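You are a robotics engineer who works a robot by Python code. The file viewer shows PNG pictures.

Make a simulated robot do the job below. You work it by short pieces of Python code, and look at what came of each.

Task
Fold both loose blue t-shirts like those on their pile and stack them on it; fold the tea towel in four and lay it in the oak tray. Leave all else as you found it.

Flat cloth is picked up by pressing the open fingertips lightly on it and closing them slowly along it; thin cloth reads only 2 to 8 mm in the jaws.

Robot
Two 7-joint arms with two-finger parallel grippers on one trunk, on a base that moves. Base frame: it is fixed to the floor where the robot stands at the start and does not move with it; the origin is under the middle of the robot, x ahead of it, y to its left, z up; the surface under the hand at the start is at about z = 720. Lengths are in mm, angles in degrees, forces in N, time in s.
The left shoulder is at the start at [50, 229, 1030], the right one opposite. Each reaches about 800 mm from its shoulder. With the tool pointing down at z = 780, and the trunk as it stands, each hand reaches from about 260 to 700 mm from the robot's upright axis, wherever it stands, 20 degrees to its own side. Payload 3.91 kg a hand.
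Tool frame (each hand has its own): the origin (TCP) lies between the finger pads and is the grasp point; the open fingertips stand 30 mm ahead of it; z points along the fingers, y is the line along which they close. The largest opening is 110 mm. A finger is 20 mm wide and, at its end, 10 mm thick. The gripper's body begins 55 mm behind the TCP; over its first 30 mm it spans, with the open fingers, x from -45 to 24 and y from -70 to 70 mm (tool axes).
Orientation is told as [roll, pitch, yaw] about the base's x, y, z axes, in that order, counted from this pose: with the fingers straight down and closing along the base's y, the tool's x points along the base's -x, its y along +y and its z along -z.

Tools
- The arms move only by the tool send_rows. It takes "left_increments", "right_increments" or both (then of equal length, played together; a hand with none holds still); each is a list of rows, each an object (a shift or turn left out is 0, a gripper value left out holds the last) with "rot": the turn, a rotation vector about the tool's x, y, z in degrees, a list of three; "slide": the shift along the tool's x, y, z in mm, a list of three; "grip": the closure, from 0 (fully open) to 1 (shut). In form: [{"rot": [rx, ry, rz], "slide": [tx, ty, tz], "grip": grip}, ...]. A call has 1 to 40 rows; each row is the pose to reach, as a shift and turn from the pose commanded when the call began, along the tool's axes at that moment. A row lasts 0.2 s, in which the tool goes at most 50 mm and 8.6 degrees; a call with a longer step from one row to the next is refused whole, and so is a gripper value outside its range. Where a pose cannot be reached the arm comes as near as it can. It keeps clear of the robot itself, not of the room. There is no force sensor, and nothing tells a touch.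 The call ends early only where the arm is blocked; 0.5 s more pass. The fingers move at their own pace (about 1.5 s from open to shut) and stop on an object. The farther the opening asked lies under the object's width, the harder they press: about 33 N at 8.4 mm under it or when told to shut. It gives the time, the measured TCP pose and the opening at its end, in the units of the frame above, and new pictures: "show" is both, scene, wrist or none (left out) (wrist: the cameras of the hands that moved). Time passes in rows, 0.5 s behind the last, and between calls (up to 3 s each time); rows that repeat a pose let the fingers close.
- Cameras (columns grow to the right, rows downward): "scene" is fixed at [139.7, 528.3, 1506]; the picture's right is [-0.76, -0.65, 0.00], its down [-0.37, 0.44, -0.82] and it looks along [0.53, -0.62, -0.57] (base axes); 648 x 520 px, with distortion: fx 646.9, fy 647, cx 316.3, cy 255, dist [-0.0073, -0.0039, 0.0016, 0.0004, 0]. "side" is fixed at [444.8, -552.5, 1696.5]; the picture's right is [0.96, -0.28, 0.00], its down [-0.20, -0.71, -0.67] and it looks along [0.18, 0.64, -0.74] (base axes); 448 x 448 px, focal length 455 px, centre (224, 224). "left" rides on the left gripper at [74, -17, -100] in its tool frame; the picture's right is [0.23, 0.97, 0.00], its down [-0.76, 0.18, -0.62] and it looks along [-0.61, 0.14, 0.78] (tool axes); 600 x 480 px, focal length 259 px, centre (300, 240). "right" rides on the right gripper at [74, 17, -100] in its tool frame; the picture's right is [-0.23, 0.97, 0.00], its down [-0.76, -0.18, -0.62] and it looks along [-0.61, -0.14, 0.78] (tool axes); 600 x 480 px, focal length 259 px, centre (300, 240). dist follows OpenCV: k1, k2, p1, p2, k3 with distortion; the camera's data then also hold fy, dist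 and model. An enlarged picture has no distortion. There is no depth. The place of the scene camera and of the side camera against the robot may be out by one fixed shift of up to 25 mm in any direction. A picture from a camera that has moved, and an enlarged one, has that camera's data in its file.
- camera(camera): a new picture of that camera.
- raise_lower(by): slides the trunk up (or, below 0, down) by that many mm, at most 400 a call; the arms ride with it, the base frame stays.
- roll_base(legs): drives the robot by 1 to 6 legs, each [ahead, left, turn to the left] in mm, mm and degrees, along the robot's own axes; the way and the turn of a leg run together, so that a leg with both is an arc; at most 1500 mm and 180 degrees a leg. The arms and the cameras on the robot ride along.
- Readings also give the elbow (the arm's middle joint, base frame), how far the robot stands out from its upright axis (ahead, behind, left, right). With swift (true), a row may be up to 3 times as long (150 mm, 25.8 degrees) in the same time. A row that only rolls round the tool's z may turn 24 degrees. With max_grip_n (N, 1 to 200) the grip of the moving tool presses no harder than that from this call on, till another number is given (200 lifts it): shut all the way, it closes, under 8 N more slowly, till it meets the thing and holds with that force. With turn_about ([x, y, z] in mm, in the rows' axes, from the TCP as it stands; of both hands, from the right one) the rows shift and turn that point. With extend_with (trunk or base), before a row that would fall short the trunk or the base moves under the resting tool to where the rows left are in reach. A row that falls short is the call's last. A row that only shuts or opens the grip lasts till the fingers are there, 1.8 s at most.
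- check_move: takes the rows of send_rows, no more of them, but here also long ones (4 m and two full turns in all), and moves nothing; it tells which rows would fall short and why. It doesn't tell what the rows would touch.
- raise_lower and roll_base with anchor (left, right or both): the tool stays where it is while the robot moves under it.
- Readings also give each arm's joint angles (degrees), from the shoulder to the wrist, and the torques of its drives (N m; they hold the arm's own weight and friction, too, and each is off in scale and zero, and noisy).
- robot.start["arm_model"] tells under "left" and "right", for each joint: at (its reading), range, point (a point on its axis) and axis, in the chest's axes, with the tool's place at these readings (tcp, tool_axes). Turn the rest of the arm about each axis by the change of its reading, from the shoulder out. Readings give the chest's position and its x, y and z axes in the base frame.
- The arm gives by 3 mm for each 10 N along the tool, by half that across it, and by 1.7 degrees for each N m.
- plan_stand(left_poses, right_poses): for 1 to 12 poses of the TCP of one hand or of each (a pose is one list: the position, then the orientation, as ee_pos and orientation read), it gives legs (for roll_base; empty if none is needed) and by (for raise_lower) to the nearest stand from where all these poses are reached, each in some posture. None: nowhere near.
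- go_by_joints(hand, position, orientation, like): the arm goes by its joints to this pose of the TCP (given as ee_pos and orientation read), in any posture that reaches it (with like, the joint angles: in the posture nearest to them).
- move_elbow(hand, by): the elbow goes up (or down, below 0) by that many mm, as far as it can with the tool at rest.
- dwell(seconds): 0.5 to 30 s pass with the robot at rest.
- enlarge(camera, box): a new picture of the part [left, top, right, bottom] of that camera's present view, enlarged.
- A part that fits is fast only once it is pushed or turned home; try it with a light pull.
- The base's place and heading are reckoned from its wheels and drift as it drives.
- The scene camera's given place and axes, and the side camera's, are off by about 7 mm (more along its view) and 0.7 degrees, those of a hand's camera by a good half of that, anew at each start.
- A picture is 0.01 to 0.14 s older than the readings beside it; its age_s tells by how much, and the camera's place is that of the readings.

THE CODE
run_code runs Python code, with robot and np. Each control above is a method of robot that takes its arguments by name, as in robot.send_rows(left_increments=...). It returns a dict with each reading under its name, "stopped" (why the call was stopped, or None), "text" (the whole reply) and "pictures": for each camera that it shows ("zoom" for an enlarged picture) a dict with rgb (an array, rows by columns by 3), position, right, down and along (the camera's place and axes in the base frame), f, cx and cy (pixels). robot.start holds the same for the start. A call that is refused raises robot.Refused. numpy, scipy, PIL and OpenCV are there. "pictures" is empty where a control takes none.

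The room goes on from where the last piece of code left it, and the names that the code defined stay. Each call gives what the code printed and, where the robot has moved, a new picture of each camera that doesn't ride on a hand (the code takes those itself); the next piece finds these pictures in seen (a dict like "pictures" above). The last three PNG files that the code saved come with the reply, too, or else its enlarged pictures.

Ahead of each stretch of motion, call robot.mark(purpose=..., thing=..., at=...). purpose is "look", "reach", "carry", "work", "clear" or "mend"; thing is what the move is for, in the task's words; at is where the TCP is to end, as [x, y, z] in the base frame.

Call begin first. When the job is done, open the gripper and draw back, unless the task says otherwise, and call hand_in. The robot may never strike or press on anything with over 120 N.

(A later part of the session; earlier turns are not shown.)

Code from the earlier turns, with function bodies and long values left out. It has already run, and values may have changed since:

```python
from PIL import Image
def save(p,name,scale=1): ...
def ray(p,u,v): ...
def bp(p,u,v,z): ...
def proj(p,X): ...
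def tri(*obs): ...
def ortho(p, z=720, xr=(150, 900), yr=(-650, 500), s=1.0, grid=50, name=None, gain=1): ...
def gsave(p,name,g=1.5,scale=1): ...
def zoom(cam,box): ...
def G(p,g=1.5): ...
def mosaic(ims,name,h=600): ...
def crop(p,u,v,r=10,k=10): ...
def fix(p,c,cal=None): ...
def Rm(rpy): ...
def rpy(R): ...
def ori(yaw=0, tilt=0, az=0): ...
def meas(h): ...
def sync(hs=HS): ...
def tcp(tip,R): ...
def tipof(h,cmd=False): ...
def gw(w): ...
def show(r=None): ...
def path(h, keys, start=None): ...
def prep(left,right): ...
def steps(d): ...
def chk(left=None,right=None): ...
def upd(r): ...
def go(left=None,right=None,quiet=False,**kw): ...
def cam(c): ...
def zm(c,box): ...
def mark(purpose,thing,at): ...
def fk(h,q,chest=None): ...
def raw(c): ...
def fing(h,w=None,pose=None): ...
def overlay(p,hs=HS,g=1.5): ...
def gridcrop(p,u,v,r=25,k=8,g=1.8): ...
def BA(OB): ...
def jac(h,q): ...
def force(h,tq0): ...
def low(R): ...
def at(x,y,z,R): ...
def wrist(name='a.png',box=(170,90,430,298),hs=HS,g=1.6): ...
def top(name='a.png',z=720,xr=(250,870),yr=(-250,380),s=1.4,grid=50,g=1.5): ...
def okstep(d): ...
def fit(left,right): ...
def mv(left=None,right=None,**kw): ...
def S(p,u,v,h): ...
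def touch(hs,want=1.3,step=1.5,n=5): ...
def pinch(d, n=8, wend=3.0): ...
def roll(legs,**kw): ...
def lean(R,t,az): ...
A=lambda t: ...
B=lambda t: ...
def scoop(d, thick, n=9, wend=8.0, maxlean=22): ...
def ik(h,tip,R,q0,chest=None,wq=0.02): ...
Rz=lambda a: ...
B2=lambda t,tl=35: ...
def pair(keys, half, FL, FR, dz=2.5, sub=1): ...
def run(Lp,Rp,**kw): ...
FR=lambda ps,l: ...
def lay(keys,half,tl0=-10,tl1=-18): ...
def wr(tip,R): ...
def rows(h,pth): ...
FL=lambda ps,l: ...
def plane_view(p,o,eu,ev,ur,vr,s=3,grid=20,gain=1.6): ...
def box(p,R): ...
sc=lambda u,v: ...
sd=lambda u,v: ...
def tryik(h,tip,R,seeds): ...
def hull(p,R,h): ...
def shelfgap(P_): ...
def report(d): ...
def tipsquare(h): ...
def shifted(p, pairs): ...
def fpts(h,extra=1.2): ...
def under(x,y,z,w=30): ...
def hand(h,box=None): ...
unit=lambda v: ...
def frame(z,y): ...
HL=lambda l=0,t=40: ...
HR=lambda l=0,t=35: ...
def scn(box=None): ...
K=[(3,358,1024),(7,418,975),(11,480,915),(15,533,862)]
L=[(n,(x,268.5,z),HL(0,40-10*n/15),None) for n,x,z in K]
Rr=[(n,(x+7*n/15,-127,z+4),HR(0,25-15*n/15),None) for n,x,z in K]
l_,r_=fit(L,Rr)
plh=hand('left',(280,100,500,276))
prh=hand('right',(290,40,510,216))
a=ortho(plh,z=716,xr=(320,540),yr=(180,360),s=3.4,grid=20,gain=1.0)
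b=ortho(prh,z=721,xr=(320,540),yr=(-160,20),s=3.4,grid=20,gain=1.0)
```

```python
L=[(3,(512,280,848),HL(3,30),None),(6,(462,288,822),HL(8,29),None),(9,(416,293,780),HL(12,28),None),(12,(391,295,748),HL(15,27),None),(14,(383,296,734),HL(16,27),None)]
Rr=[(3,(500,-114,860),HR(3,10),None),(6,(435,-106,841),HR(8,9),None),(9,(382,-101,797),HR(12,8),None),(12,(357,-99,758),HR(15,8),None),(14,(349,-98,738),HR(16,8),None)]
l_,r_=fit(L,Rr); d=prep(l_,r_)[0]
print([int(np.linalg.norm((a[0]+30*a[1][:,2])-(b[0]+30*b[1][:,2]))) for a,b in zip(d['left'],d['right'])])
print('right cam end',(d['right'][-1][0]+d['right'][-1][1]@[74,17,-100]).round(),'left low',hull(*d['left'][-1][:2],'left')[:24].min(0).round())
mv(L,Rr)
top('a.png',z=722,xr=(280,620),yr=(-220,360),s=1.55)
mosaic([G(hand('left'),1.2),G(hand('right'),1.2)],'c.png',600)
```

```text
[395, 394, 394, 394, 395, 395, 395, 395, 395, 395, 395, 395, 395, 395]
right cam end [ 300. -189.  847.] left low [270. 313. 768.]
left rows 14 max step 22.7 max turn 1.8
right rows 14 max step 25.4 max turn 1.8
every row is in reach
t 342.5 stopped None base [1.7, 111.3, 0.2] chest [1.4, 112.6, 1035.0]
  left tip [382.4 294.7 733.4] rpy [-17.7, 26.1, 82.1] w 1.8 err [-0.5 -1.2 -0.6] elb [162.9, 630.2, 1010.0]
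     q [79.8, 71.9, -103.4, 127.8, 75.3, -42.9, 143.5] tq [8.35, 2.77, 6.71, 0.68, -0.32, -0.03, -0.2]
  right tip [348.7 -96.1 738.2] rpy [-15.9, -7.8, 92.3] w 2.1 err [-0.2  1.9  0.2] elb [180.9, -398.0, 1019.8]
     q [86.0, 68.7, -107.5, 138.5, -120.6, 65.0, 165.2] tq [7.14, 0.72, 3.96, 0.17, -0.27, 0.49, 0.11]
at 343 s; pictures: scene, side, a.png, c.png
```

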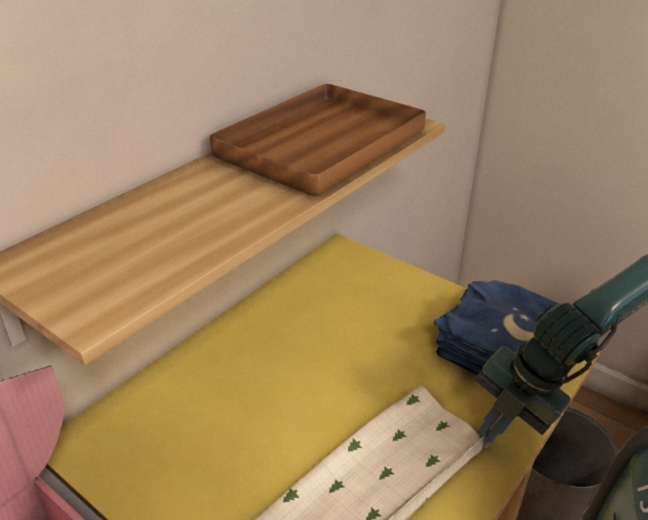

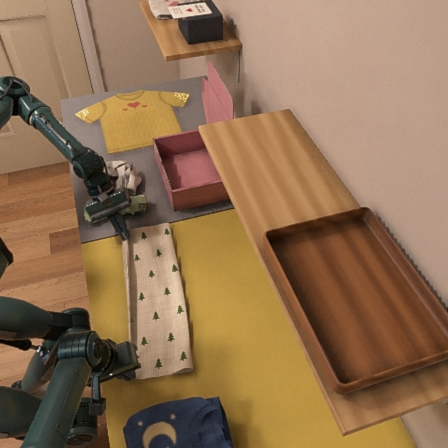

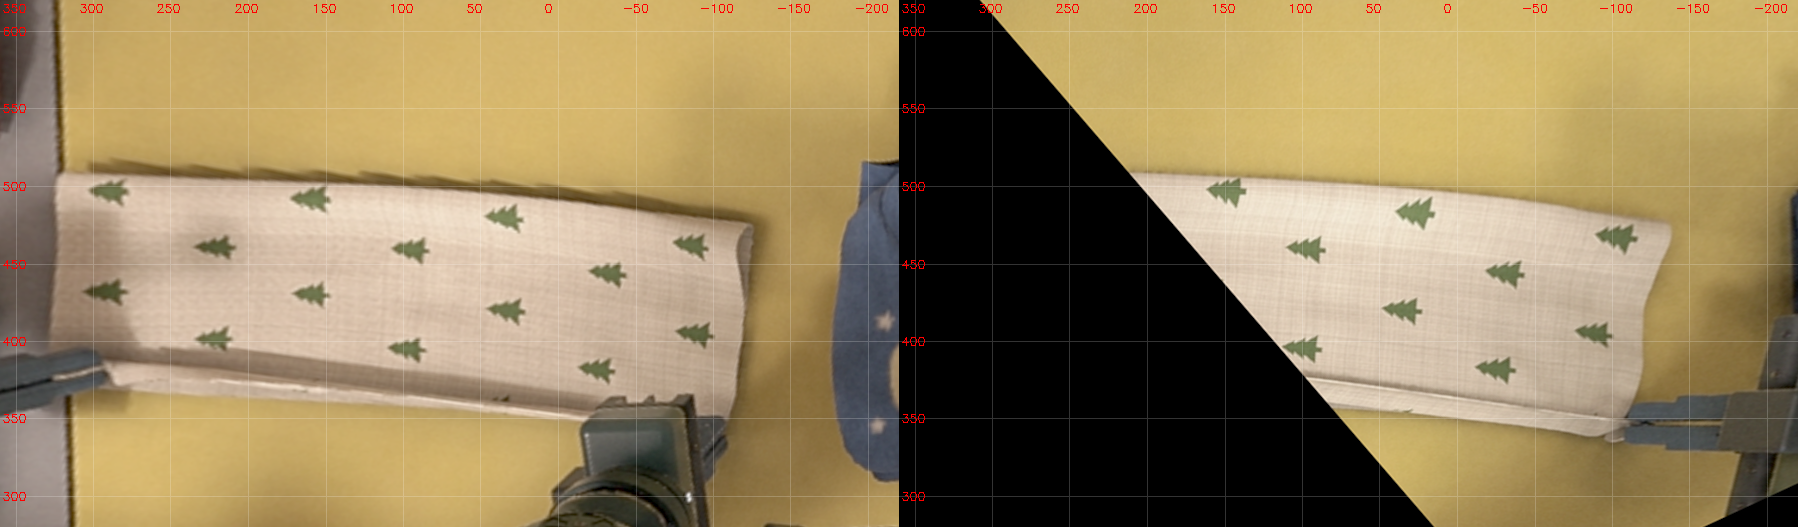

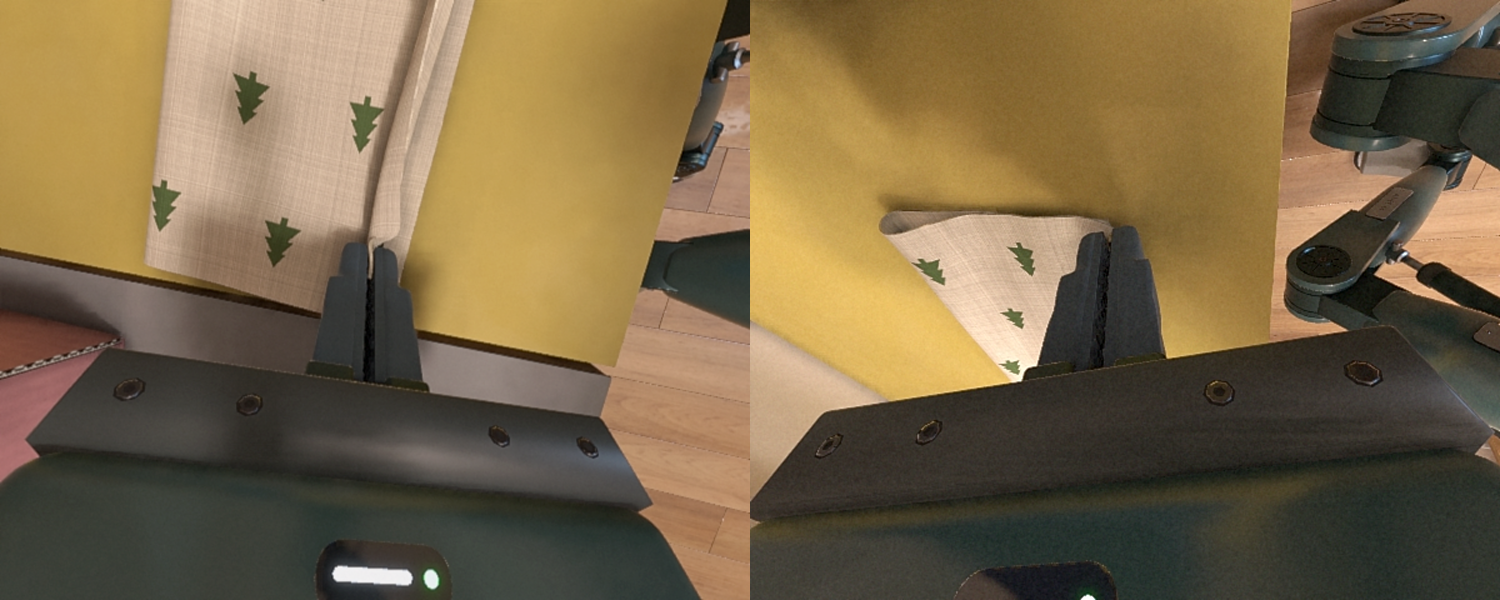

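```python
mark('mend','tea towel: re-lay the first fold so the edges meet',(398,289,757))
KL=[(3,415,782,12),(6,465,832,8),(9,520,850,6),(12,557,836,6),(16,502,820,9),(19,452,772,13),(22,416,740,17),(24,398,730,20)]
KR=[(3,380,795,12),(6,430,845,8),(9,490,868,5),(12,537,860,4),(16,475,846,8),(19,420,793,12),(22,375,751,15),(24,353,735,16)]
L=[(n,(x,290-0.077*(x-385),z),HL(l,30),None) for n,x,z,l in KL]
Rr=[(n,(x,-103-0.077*(x-349),z),HR(l,8),None) for n,x,z,l in KR]
l_,r_=fit(L,Rr); d=prep(l_,r_)[0]; report(d)
print([int(np.linalg.norm((a[0]+30*a[1][:,2])-(b[0]+30*b[1][:,2]))) for a,b in zip(d['left'],d['right'])])
print('left low',hull(*d['left'][-1][:2],'left')[:24].min(0).round())
mv(L,Rr)
top('a.png',z=722,xr=(280,620),yr=(-220,360),s=1.55)
mosaic([G(hand('left'),1.2),G(hand('right'),1.2)],'c.png',600)
```

```text
left shelf gap [234, 210, 186, 161, 135, 111, 90, 70, 57, 44, 30, 24, 32, 49, 70, 90, 113, 137, 160, 181, 200, 218, 233, 242]
right shelf gap [269, 244, 220, 197, 172, 149, 125, 100, 79, 60, 44, 40, 47, 63, 84, 106, 130, 158, 185, 208, 230, 250, 268, 278]
hands gap [338, 340, 342, 342, 342, 342, 342, 342, 343, 343, 343, 343, 343, 343, 343, 342, 342, 342, 342, 342, 342, 342, 342, 342]
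[395, 394, 394, 394, 394, 394, 394, 394, 395, 395, 395, 395, 395, 395, 395, 395, 395, 395, 395, 395, 394, 394, 394, 394]
left low [271. 311. 754.]
left rows 24 max step 26.3 max turn 1.9
right rows 24 max step 28.8 max turn 1.5
every row is in reach
t 348.1 stopped None base [1.7, 111.3, 0.2] chest [1.5, 112.4, 1037.2]
  left tip [398.4 287.9 728.9] rpy [-22.6, 28.4, 79.0] w 1.8 err [ 0.5 -1.  -1.1] elb [165.8, 629.1, 1005.0]
     q [76.3, 71.1, -102.3, 125.3, 73.1, -36.7, 141.2] tq [8.15, 2.96, 6.71, 0.92, -0.43, 0.27, -0.08]
  right tip [ 353.3 -101.5  735.2] rpy [-16.1, -8.1, 92.5] w 2.1 err [0.4 1.6 0.1] elb [177.0, -400.0, 1021.9]
     q [86.1, 69.5, -108.7, 137.2, -121.0, 63.1, 163.5] tq [7.59, 1.36, 4.13, 0.28, -0.19, 0.54, 0.08]
at 348 s; pictures: scene, side, a.png, c.png
```

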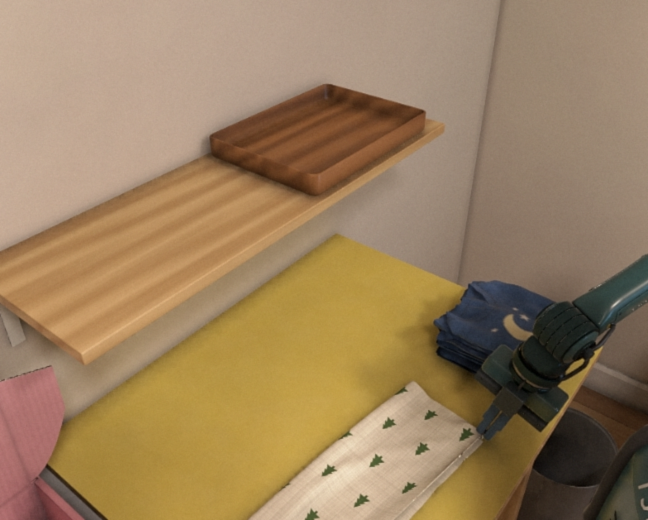

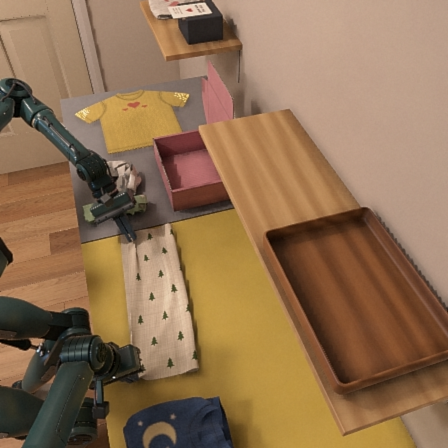

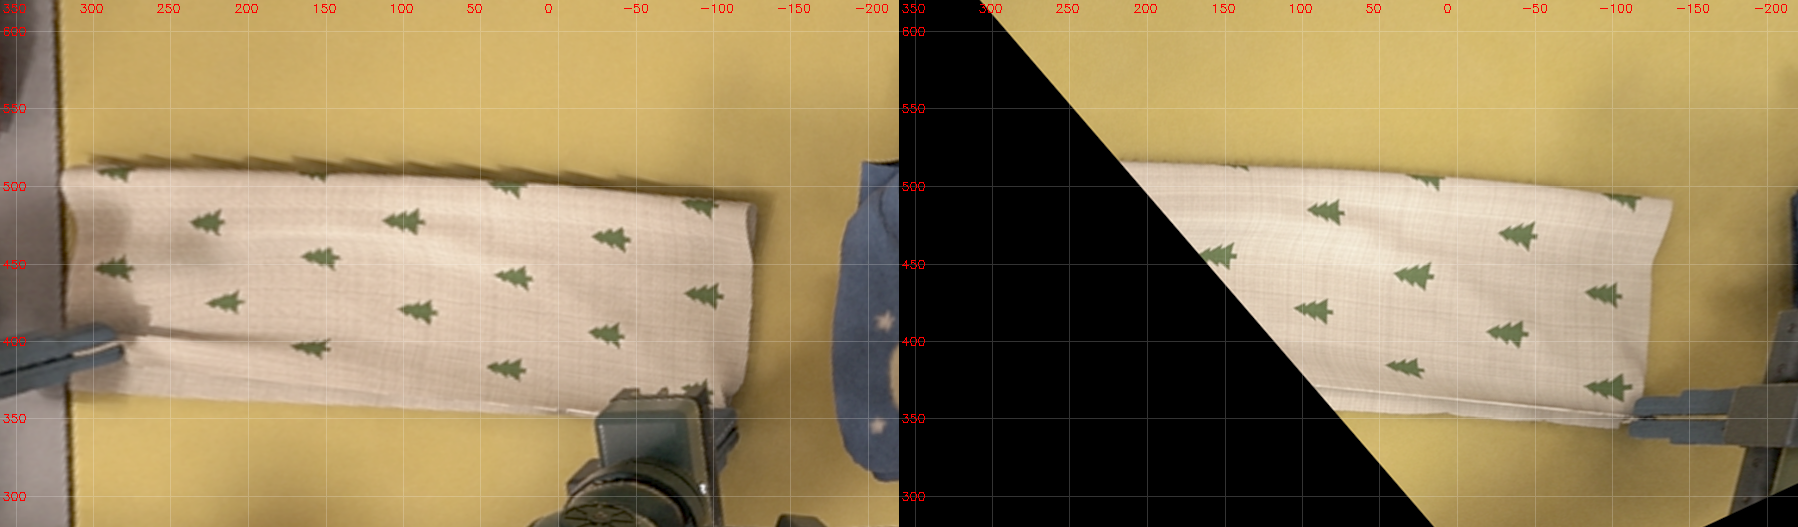

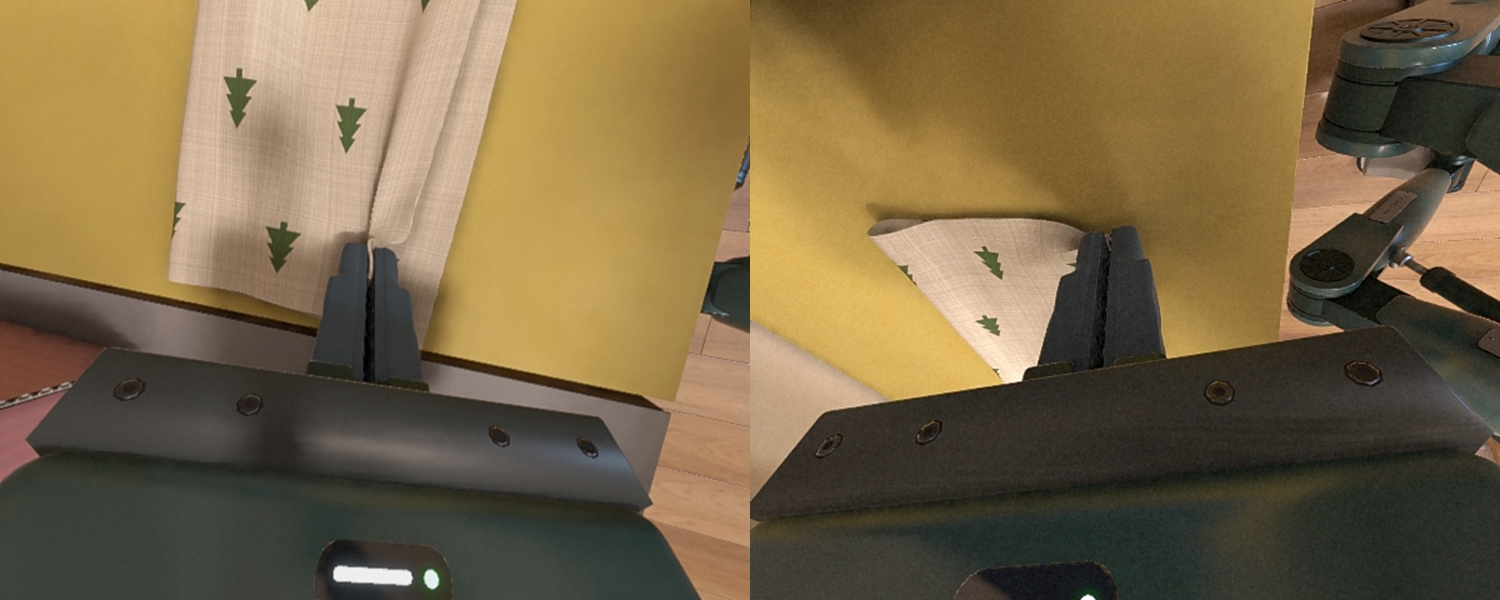

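```python
mark('clear','tea towel corners',(398,290,810))
A3=lambda t:lean(ori(-4,-10),t,86); B3=lambda t,tl=35:lean(ori(-184,tl,-4),t,86)
mv([(3,(391,289,733),None,20),(6,(388,293,775),HL(14,28),26)],[(3,(347,-103,738),None,20),(6,(345,-101,780),HR(14,8),26)],quiet=True)
mark('reach','left end of the halved tea towel',(492,305,760))
L=[(7,(450,280,800),lean(ori(45),16,-100),32),(14,(492,255,782),A3(-3),36),(18,(492,255,772),None,None)]
Rr=[(7,(375,20,815),lean(ori(-235),22,10),32),(14,(392,200,795),B3(-3),36),(18,(394,256,778),None,None)]
l_,r_=fit(L,Rr); report(prep(l_,r_)[0])
mv(L,Rr,quiet=True)
r=roll([[0,50,0]])
top('a.png',z=722,xr=(280,620),yr=(-220,360),s=1.55)
wrist('c.png',box=(130,30,470,302),g=1.1)
```

```text
left rows 6 max step 20.4 max turn 2.6
right rows 6 max step 19.9 max turn 0.8
every row is in reach
left shelf gap [210, 194, 170, 145, 121, 100, 85, 73, 61, 51, 43, 37, 35, 31, 27, 27, 27, 27, 27]
right shelf gap [263, 257, 250, 243, 237, 233, 231, 232, 236, 233, 229, 227, 226, 227, 229, 229, 229, 230, 231]
hands gap [326, 303, 273, 239, 205, 173, 147, 125, 108, 96, 68, 51, 52, 59, 43, 31, 28, 31, 30]
left rows 19 max step 14.6 max turn 7.3
right rows 19 max step 25.6 max turn 8.1
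every row is in reach
t 355.4 stopped None base [-1.3, 163.3, 0.0] chest [1.0, 161.7, 1038.7]
  left tip [491.9 304.3 771.1] rpy [-3.8, 10.2, -4.3] w 36.1 err [0. 0. 0.] elb [327.1, 533.1, 1029.0]
     q [88.5, 30.8, -97.1, 81.3, 99.9, -86.4, 45.5] tq [16.48, -0.22, 7.72, -0.31, 0.12, -0.11, -0.09]
  right tip [393.3 305.9 778.2] rpy [3.9, 35.1, 178.2] w 35.6 err [0. 0. 0.] elb [336.0, 53.0, 1066.0]
     q [96.8, -19.3, -109.4, 91.2, -114.7, 86.7, 118.3] tq [10.41, 1.21, 5.19, -1.47, -0.56, 0.33, 0.14]
stands out [580.0, 300.0, 440.0, 300.0]
at 355 s; pictures: scene, side, a.png, c.png
```

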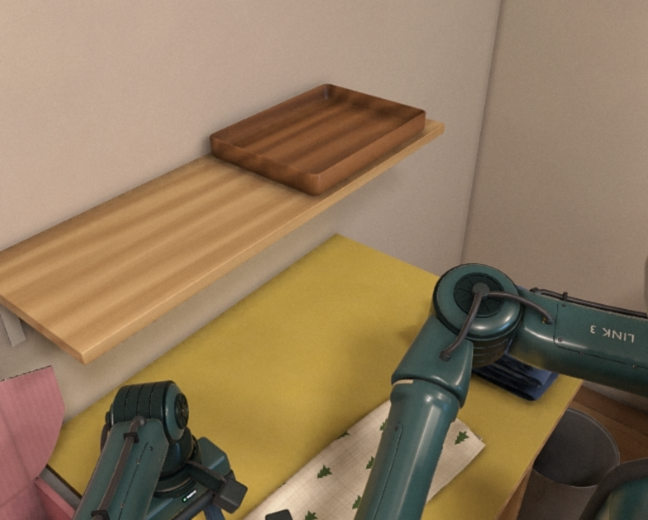

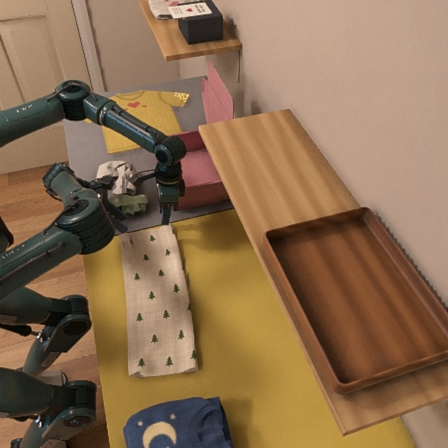

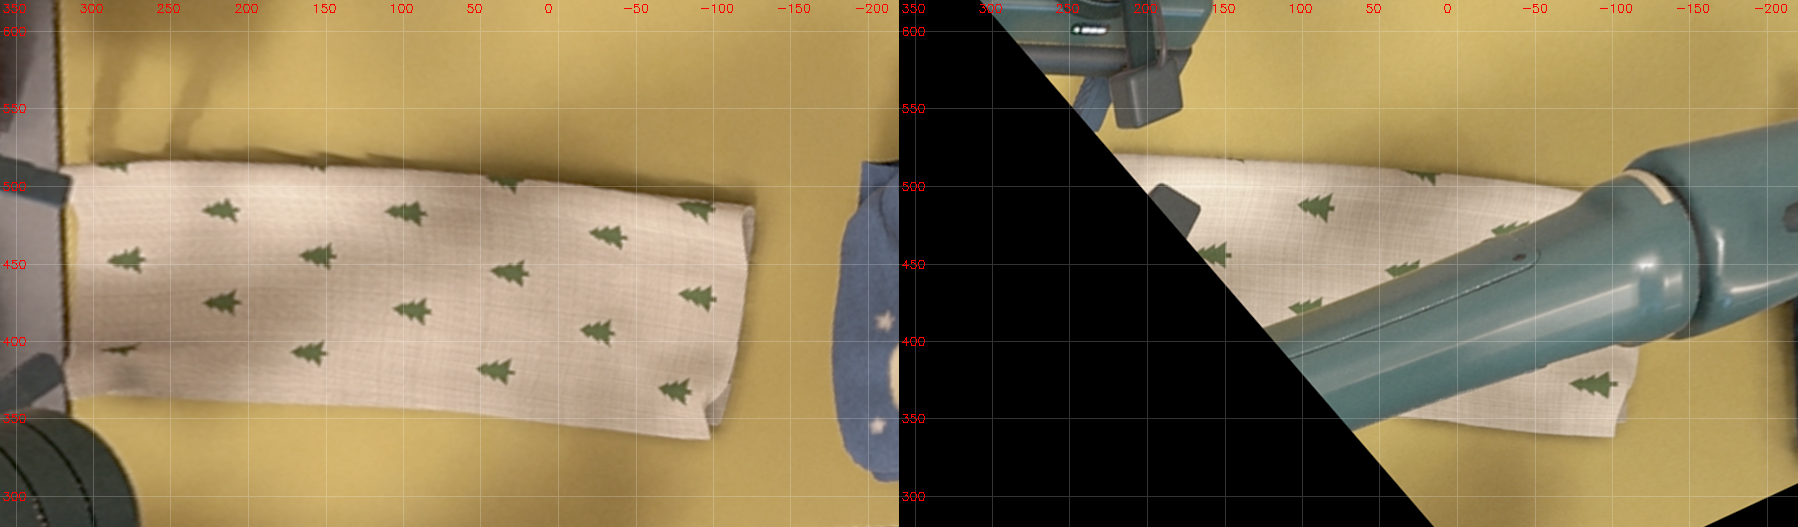

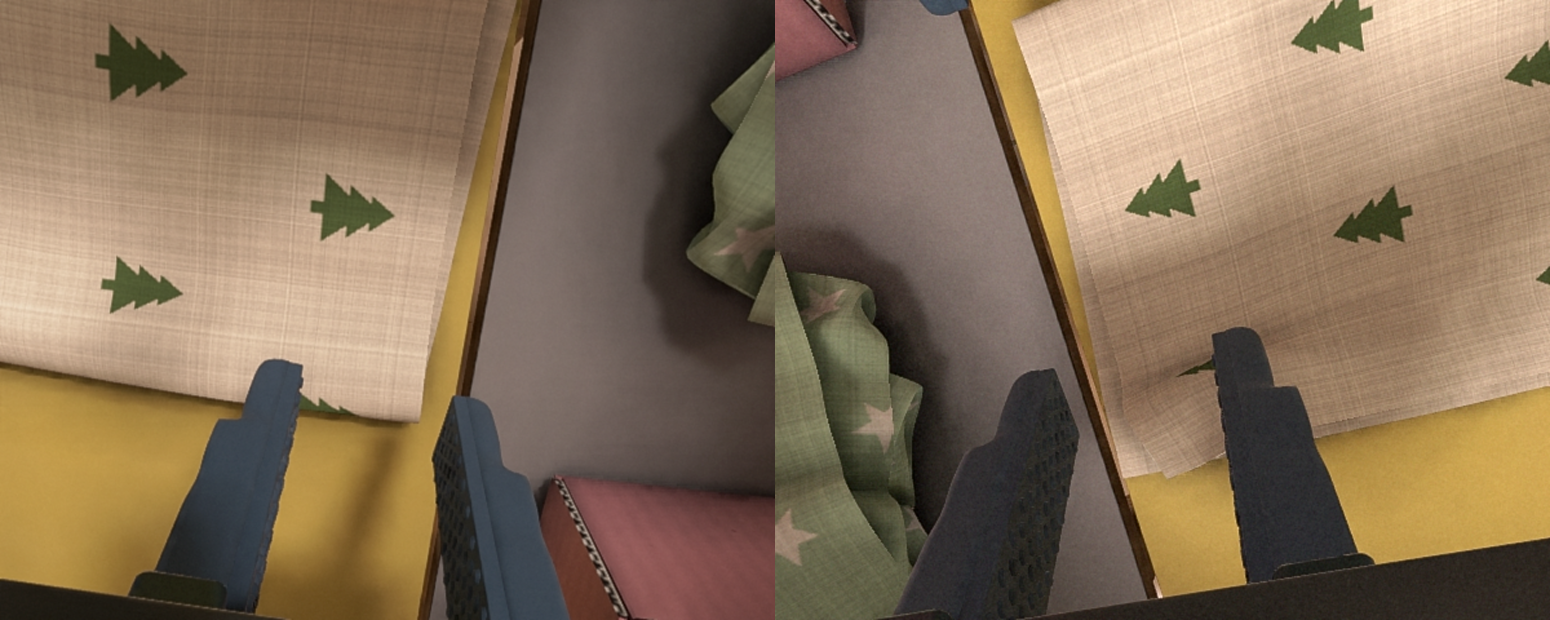

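```python
plh=hand('left',(130,30,470,302)); prh=hand('right',(130,30,470,302))
a=ortho(plh,z=717,xr=(340,560),yr=(240,410),s=3.6,grid=20,gain=1.3)
b=ortho(prh,z=723,xr=(340,560),yr=(240,410),s=3.6,grid=20,gain=1.3)
Image.fromarray(np.hstack([a,b])).save('a.png')
print('box top corner',tri(S(plh,558,479,620),S(prh,853-775,48,620)))
for z in(790,800,810): print(z,bp(*S(plh,558,479,620),z).round(),bp(*S(prh,853-775,48,620),z).round())
mosaic([G(hand('left'),1.5),G(hand('right'),1.5)],'c.png',600)
```

```text
box top corner (array([506.7, 361. , 761.5]), [0.4, 0.4])
790 [493. 350. 790.] [484. 350. 790.]
800 [489. 346. 800.] [476. 346. 800.]
810 [484. 342. 810.] [468. 342. 810.]
at 355 s; pictures: a.png, c.png
```

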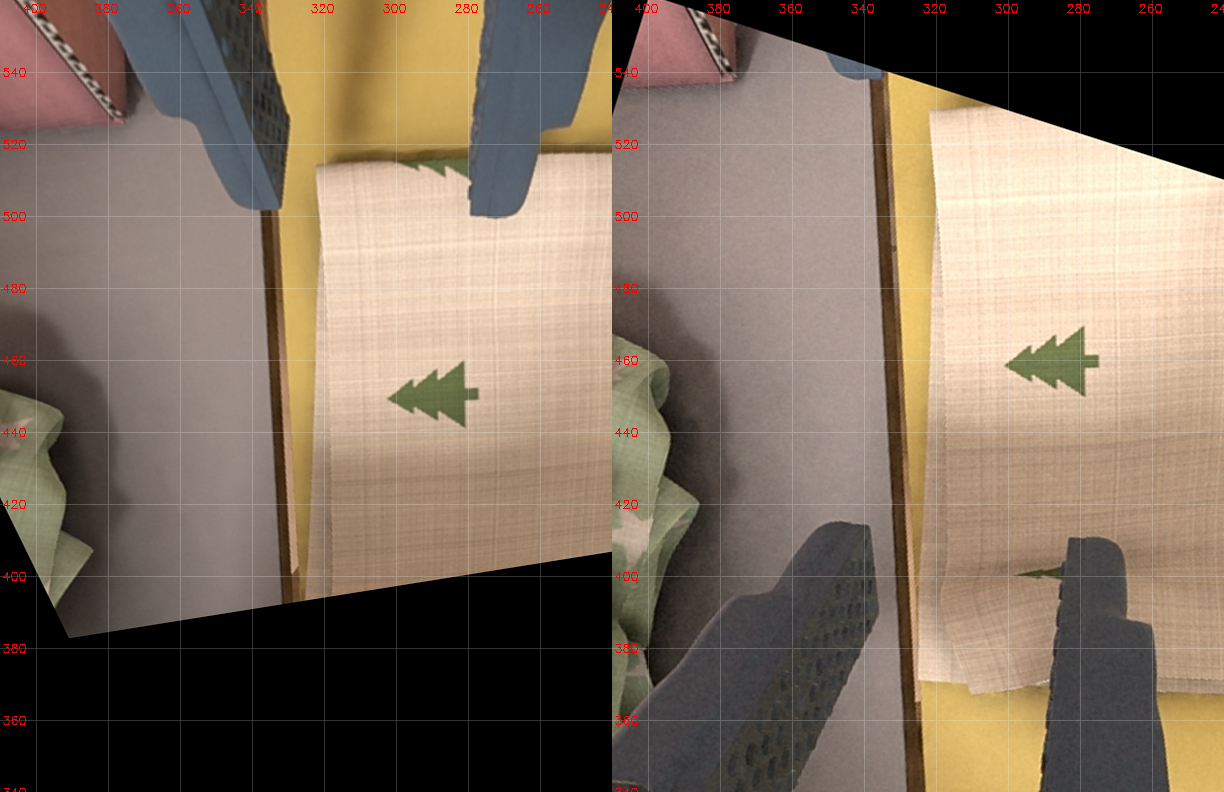

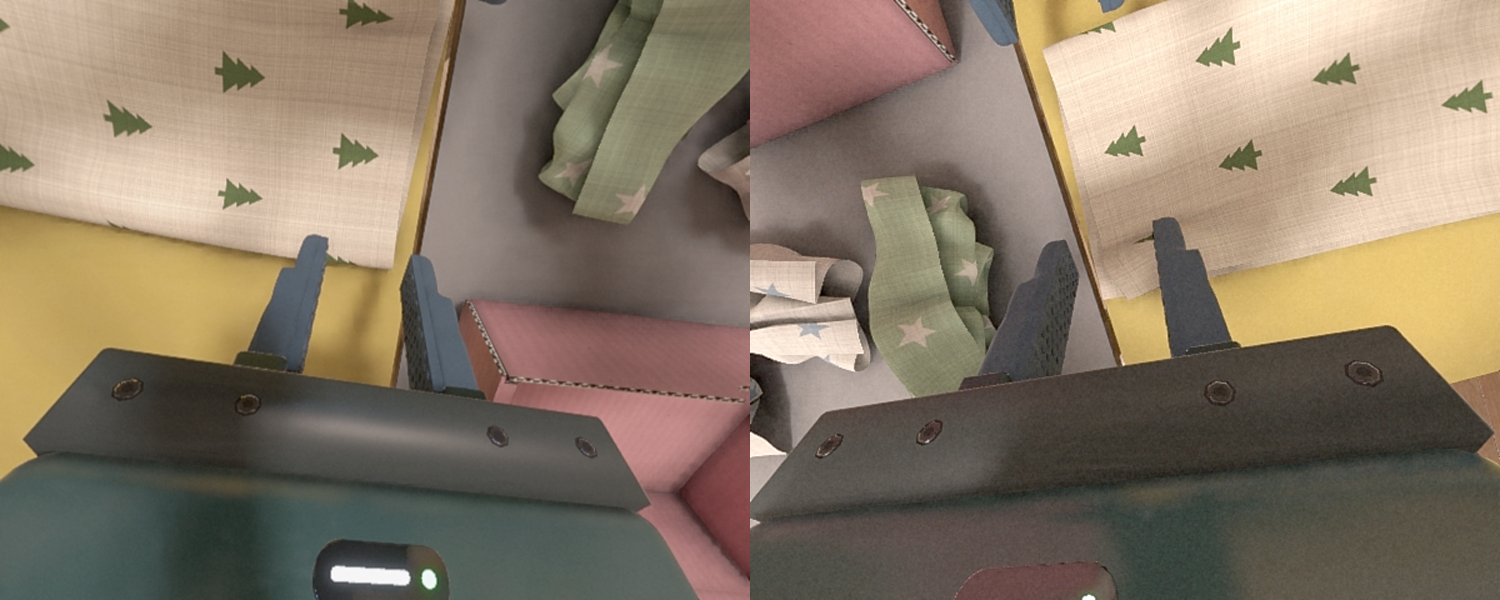

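```python
mv(None,[(2,(395,311,750),B3(-2),35),(4,at(395,311.5,723.5,B3(-2)),None,35)],quiet=True)
touch(['right'],want=1.0)
show()
mosaic([G(hand('right',(170,110,430,318)),1.3)],'c.png',640)
```

```text
right rows 4 max step 17.3 max turn 0.6
every row is in reach
touch right [395.2 311.9 727.4] defl [0.2 0.4 1.5]
t 357.5 stopped None base [-1.3, 163.6, 0.0] chest [0.7, 161.8, 1039.1]
  left tip [491.7 304.5 771.3] rpy [-3.8, 10.2, -4.3] w 36.1 err [-0.2  0.2  0.2] elb [326.8, 532.0, 1031.9]
     q [89.0, 30.7, -97.9, 81.2, 100.4, -85.9, 45.4] tq [16.32, 0.12, 7.8, -0.4, 0.17, -0.04, -0.13]
  right tip [395.2 311.9 727.4] rpy [2.6, 35.3, 177.5] w 35.6 err [0.1 0.4 1.4] elb [335.9, 53.0, 1008.1]
     q [85.2, -19.2, -110.9, 87.1, -125.5, 87.5, 117.4] tq [9.05, -1.6, 4.09, -0.72, -0.02, 0.14, 0.18]
at 357 s; pictures: scene, side, c.png
```

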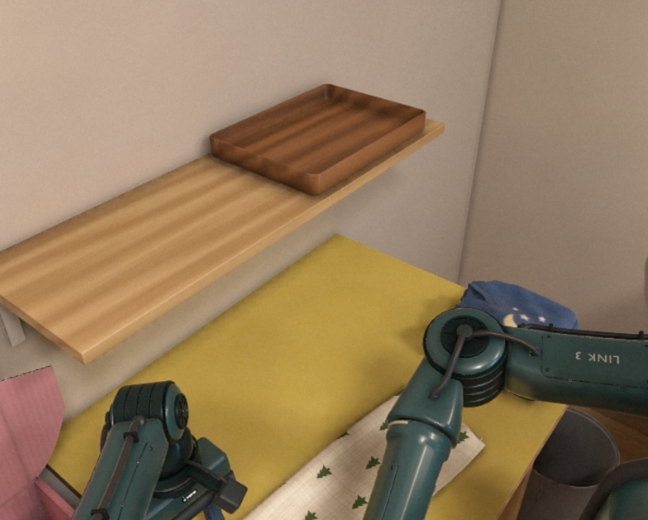

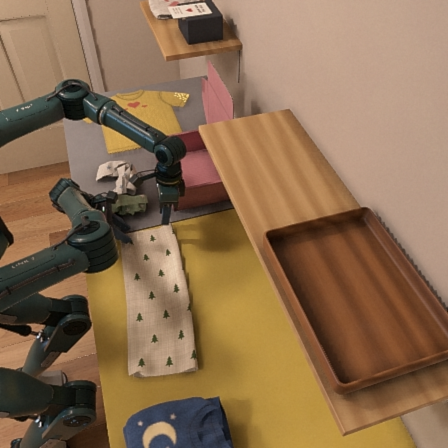

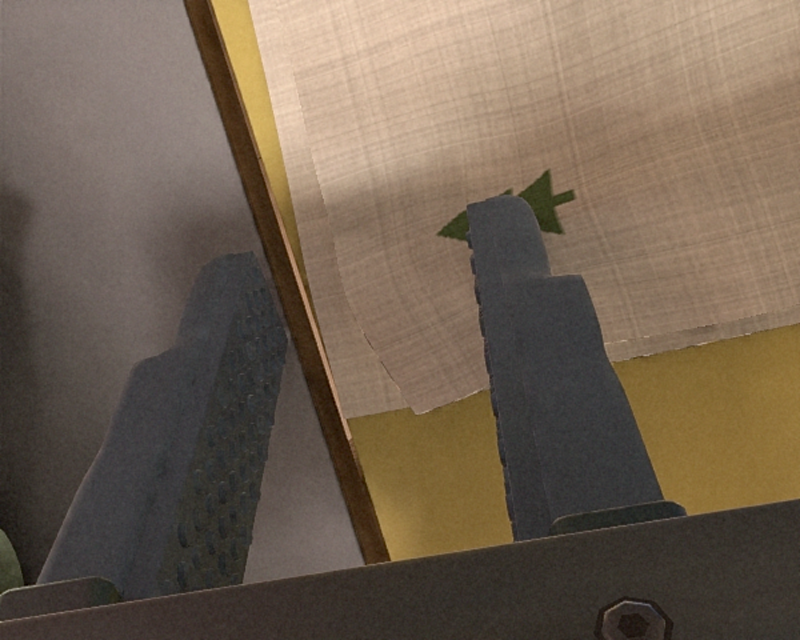

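```python
scoop({'right':-94},1.8,n=8,wend=4.,maxlean=10)
mosaic([G(hand('right',(170,110,430,318)),1.3)],'c.png',640)
```

```text
right rows 11 max step 2.0 max turn 2.4
every row is in reach
t 359.7 stopped None base [-1.3, 163.6, 0.0] chest [0.8, 161.9, 1039.0]
  left tip [491.7 304.5 771.3] rpy [-3.8, 10.2, -4.3] w 36.1 err [-0.2  0.2  0.2] elb [327.0, 532.9, 1030.8]
     q [89.0, 30.7, -97.9, 81.3, 100.4, -85.9, 45.4] tq [16.38, 0.1, 7.85, -0.33, 0.17, -0.07, -0.12]
  right tip [393.6 297.1 727.9] rpy [11.9, 34.5, -177.0] w 1.8 err [-0.3  0.9  1.7] elb [332.9, 61.9, 1011.0]
     q [85.8, -21.0, -111.7, 84.8, -121.5, 91.8, 112.7] tq [8.68, -0.43, 3.59, -0.43, 0.26, 0.28, 0.1]
at 360 s; pictures: scene, side, c.png
```

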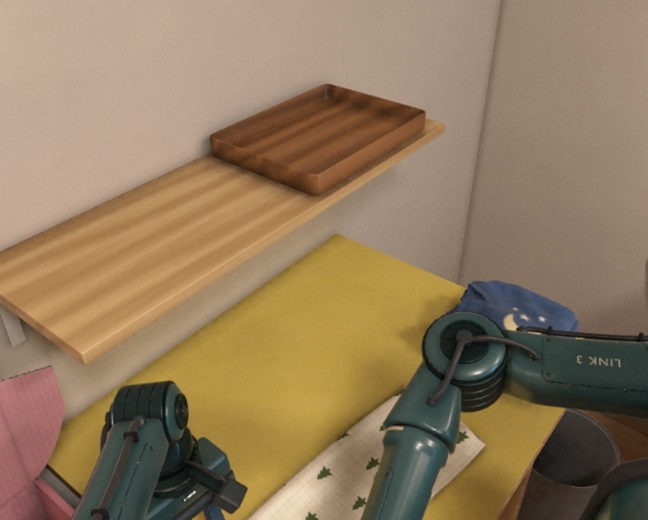

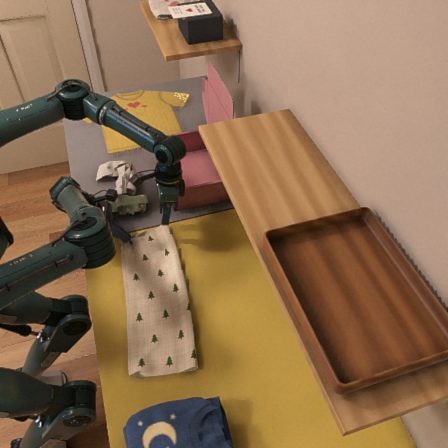

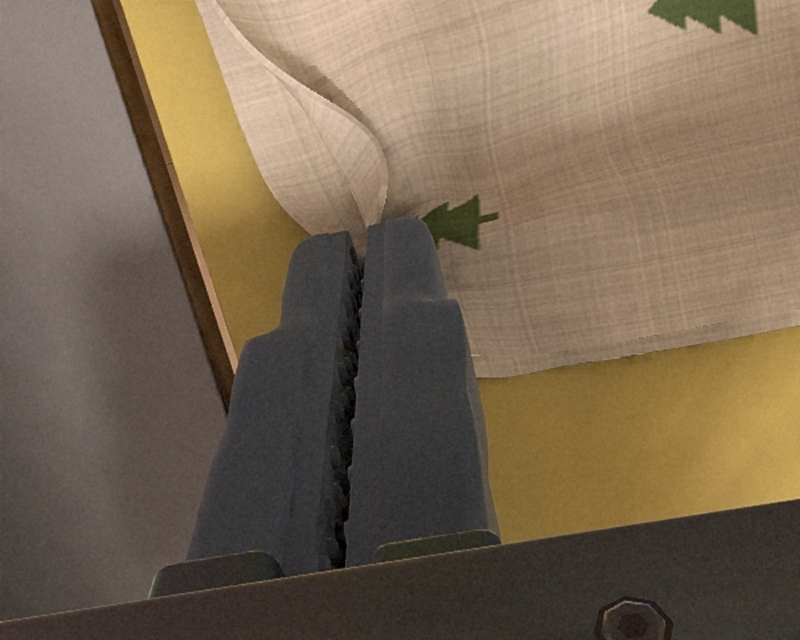

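```python
mosaic([G(hand('left',(300,0,460,128)),1.3),G(zm('side',[108,215,158,260]),1.3)],'c.png',640)
mosaic([G(hand('right',(240,150,340,230)),1.6)],'b.png',640)
```

```text
at 360 s; pictures: c.png, b.png
```

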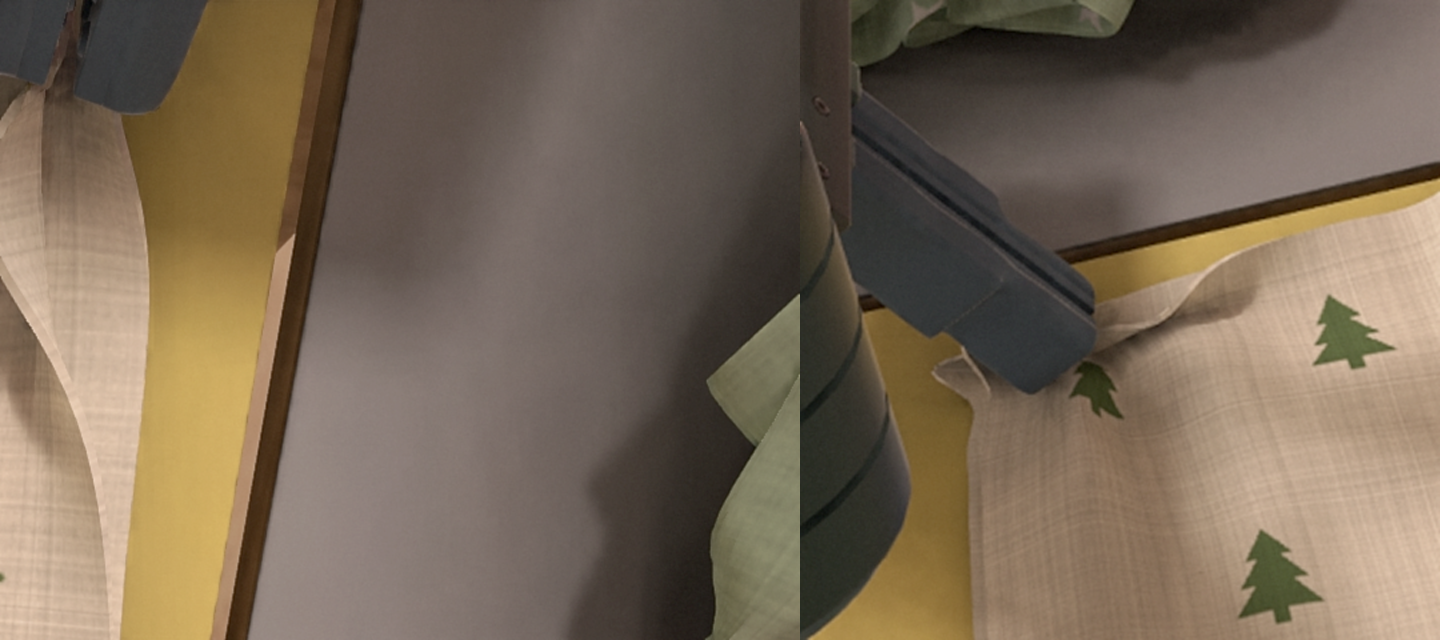

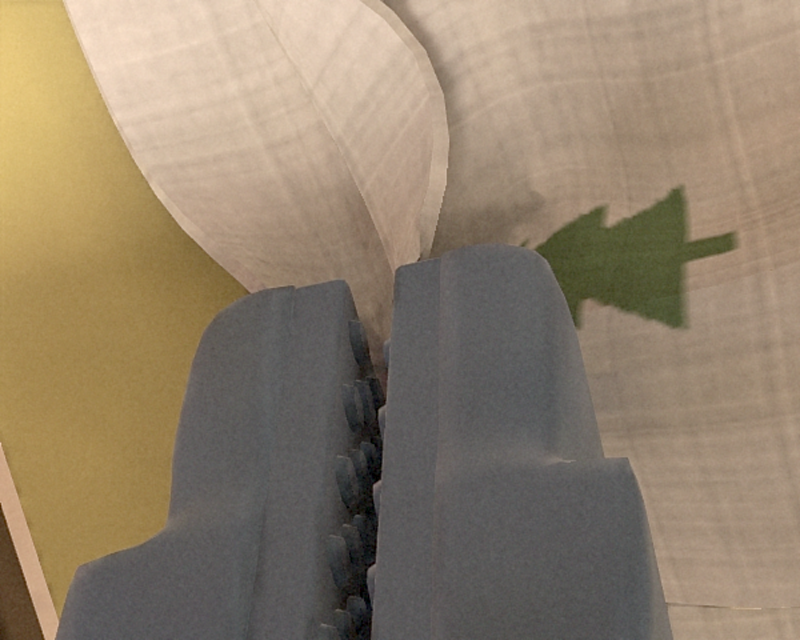

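```python
mark('work','tea towel: draw the left end clear of the pink box',(362,298,758))
tr=tipof('right',True)
mv([(5,(462,308,762),A3(-2),34)],[(1,tr+[-2,0,4],None,None),(5,tr+[-31,1,7],None,None)])
plh=hand('left',(150,0,490,272)); prh=hand('right',(130,30,470,302))
a=ortho(plh,z=717,xr=(320,540),yr=(240,410),s=3.6,grid=20,gain=1.3)
b=ortho(prh,z=723,xr=(320,540),yr=(240,410),s=3.6,grid=20,gain=1.3)
Image.fromarray(np.hstack([a,b])).save('a.png')
mosaic([G(plh,1.3),G(zm('side',[100,210,190,290]),1.3)],'c.png',640)
```

```text
left rows 5 max step 9.3 max turn 0.3
right rows 5 max step 9.8 max turn 0.0
every row is in reach
t 361.1 stopped None base [-1.3, 163.6, 0.0] chest [1.1, 161.8, 1039.0]
  left tip [462.3 308.8 762.2] rpy [-2.5, 9.9, -4.2] w 33.8 err [0.2 0.7 0.2] elb [317.9, 548.9, 1029.1]
     q [88.5, 34.3, -98.7, 90.0, 98.1, -84.7, 50.6] tq [15.1, -0.27, 7.81, -0.45, 0.25, -0.18, -0.17]
  right tip [363.2 297.3 733.4] rpy [11.9, 34.3, -177.0] w 1.8 err [0.4 0.1 0.3] elb [329.9, 68.0, 1011.9]
     q [85.8, -22.3, -110.9, 88.9, -120.6, 95.2, 116.7] tq [9.5, -1.28, 5.19, -0.79, -0.37, 0.46, 0.05]
at 361 s; pictures: scene, side, a.png, c.png
```

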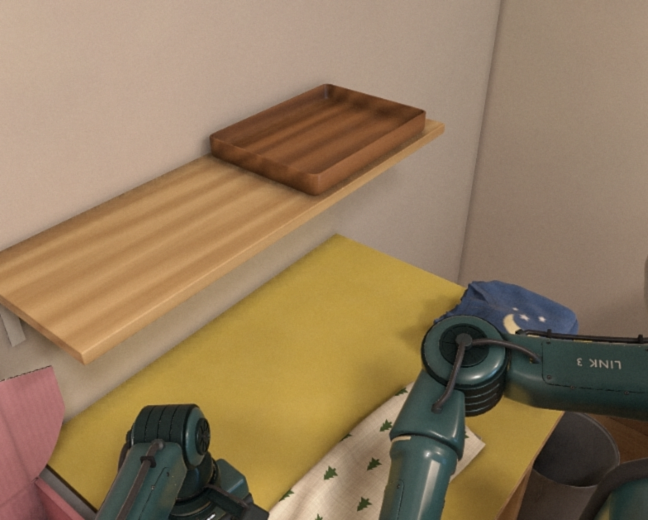

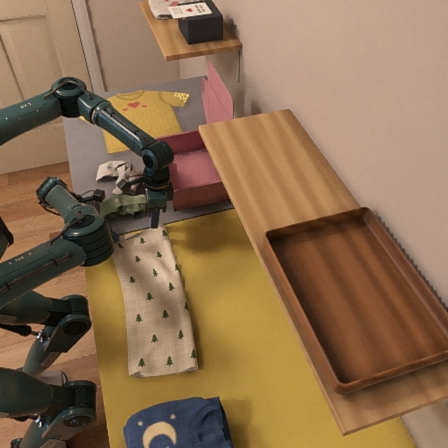

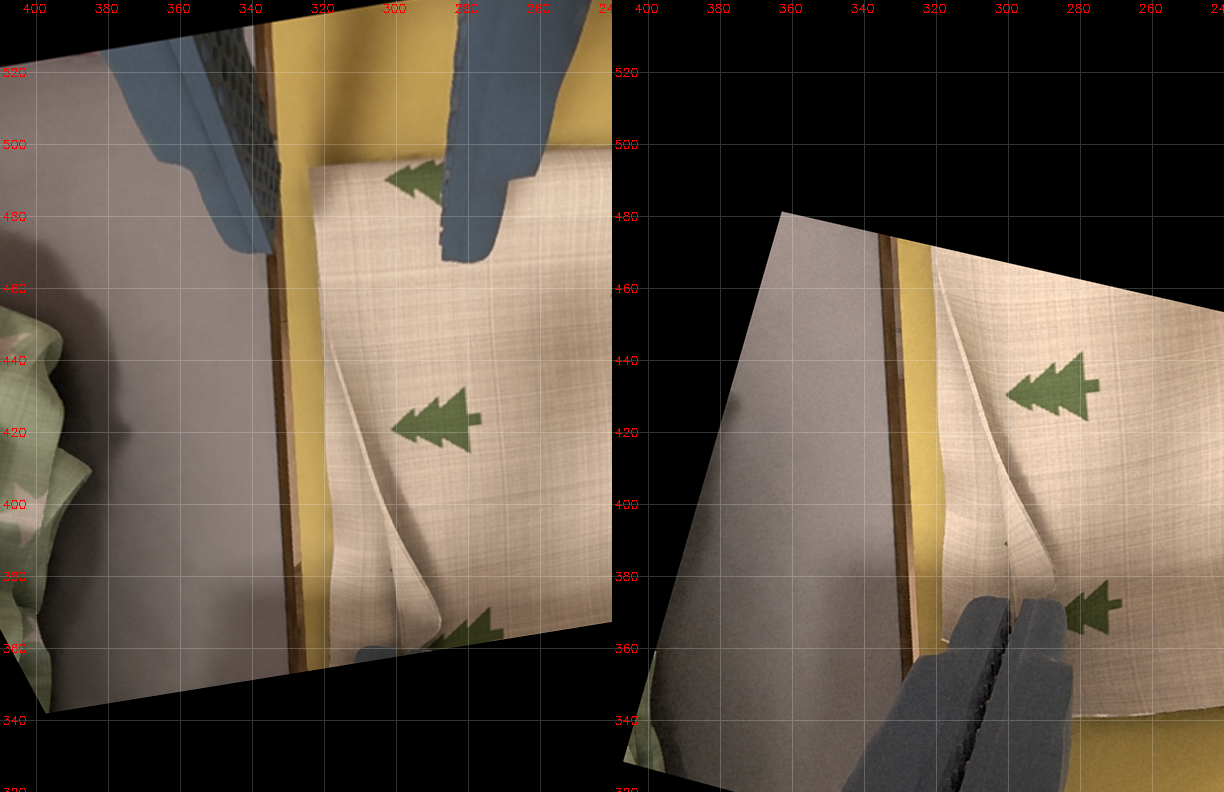

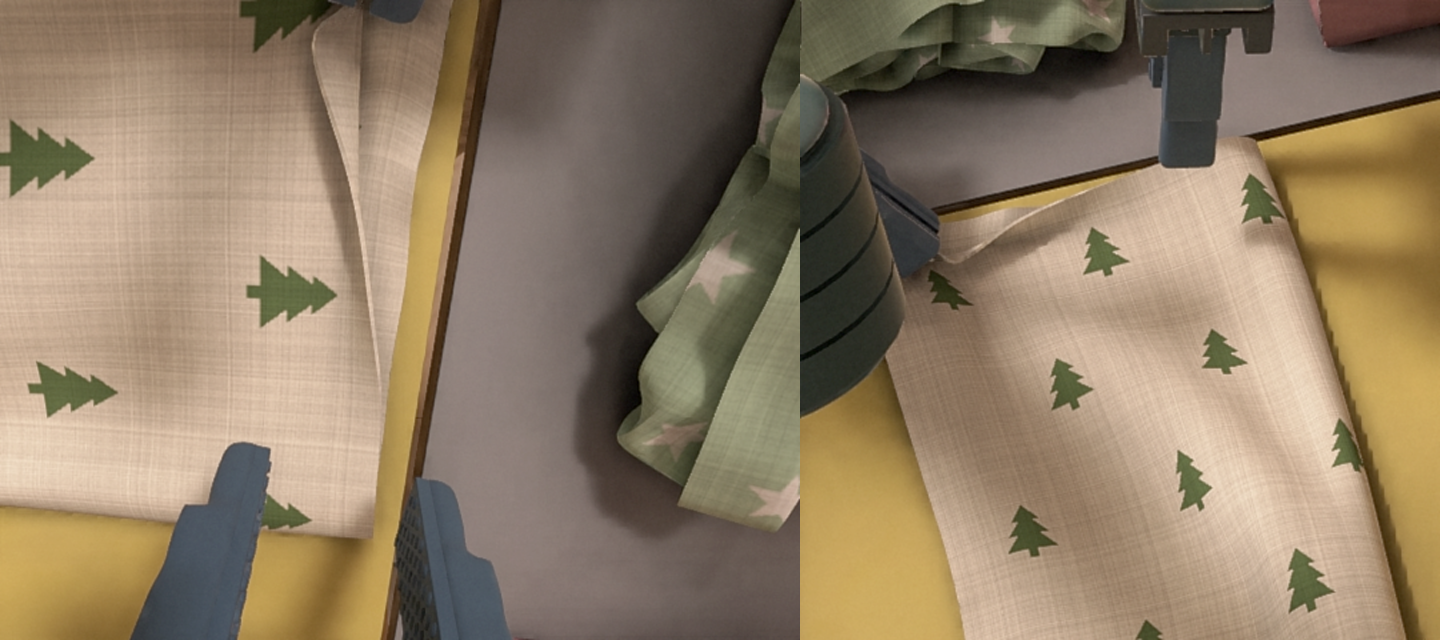

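```python
mark('mend','tea towel: only one layer was pinched',(384,303,760))
tr=tipof('right',True)
mv([(5,(476,308,764),None,None)],[(2,tr+[7,1,3],None,None),(5,tr+[23,2,2],None,None),(8,tr+[23,8,3],None,24),(11,(386,305,748),B3(-5),38)])
plh=hand('left',(150,0,490,272)); prh=hand('right',(130,30,470,302))
a=ortho(plh,z=717,xr=(320,540),yr=(240,410),s=3.6,grid=20,gain=1.3)
b=ortho(prh,z=723,xr=(320,540),yr=(240,410),s=3.6,grid=20,gain=1.3)
Image.fromarray(np.hstack([a,b])).save('a.png')
mosaic([G(prh,1.3),G(zm('side',[95,210,235,390]),1.3)],'c.png',760)
```

```text
left rows 11 max step 4.2 max turn 0.0
right rows 11 max step 6.8 max turn 2.0
every row is in reach
t 363.6 stopped None base [-1.3, 163.6, 0.0] chest [1.1, 161.7, 1039.0]
  left tip [475.7 308.5 764.2] rpy [-2.5, 10.0, -4.2] w 33.8 err [-0.3  0.4  0.2] elb [322.0, 542.1, 1028.9]
     q [88.4, 32.7, -98.2, 86.1, 98.5, -85.5, 48.4] tq [15.91, 0.15, 7.84, -0.26, 0.14, -0.09, -0.12]
  right tip [385.7 304.8 747.7] rpy [5.9, 34.9, 179.5] w 38.2 err [-0.3 -0.3 -0.3] elb [336.9, 53.0, 1019.0]
     q [87.3, -19.2, -108.6, 89.5, -122.4, 91.7, 116.2] tq [10.76, -1.09, 5.53, -0.82, -0.54, 0.32, 0.16]
at 364 s; pictures: scene, side, a.png, c.png
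```

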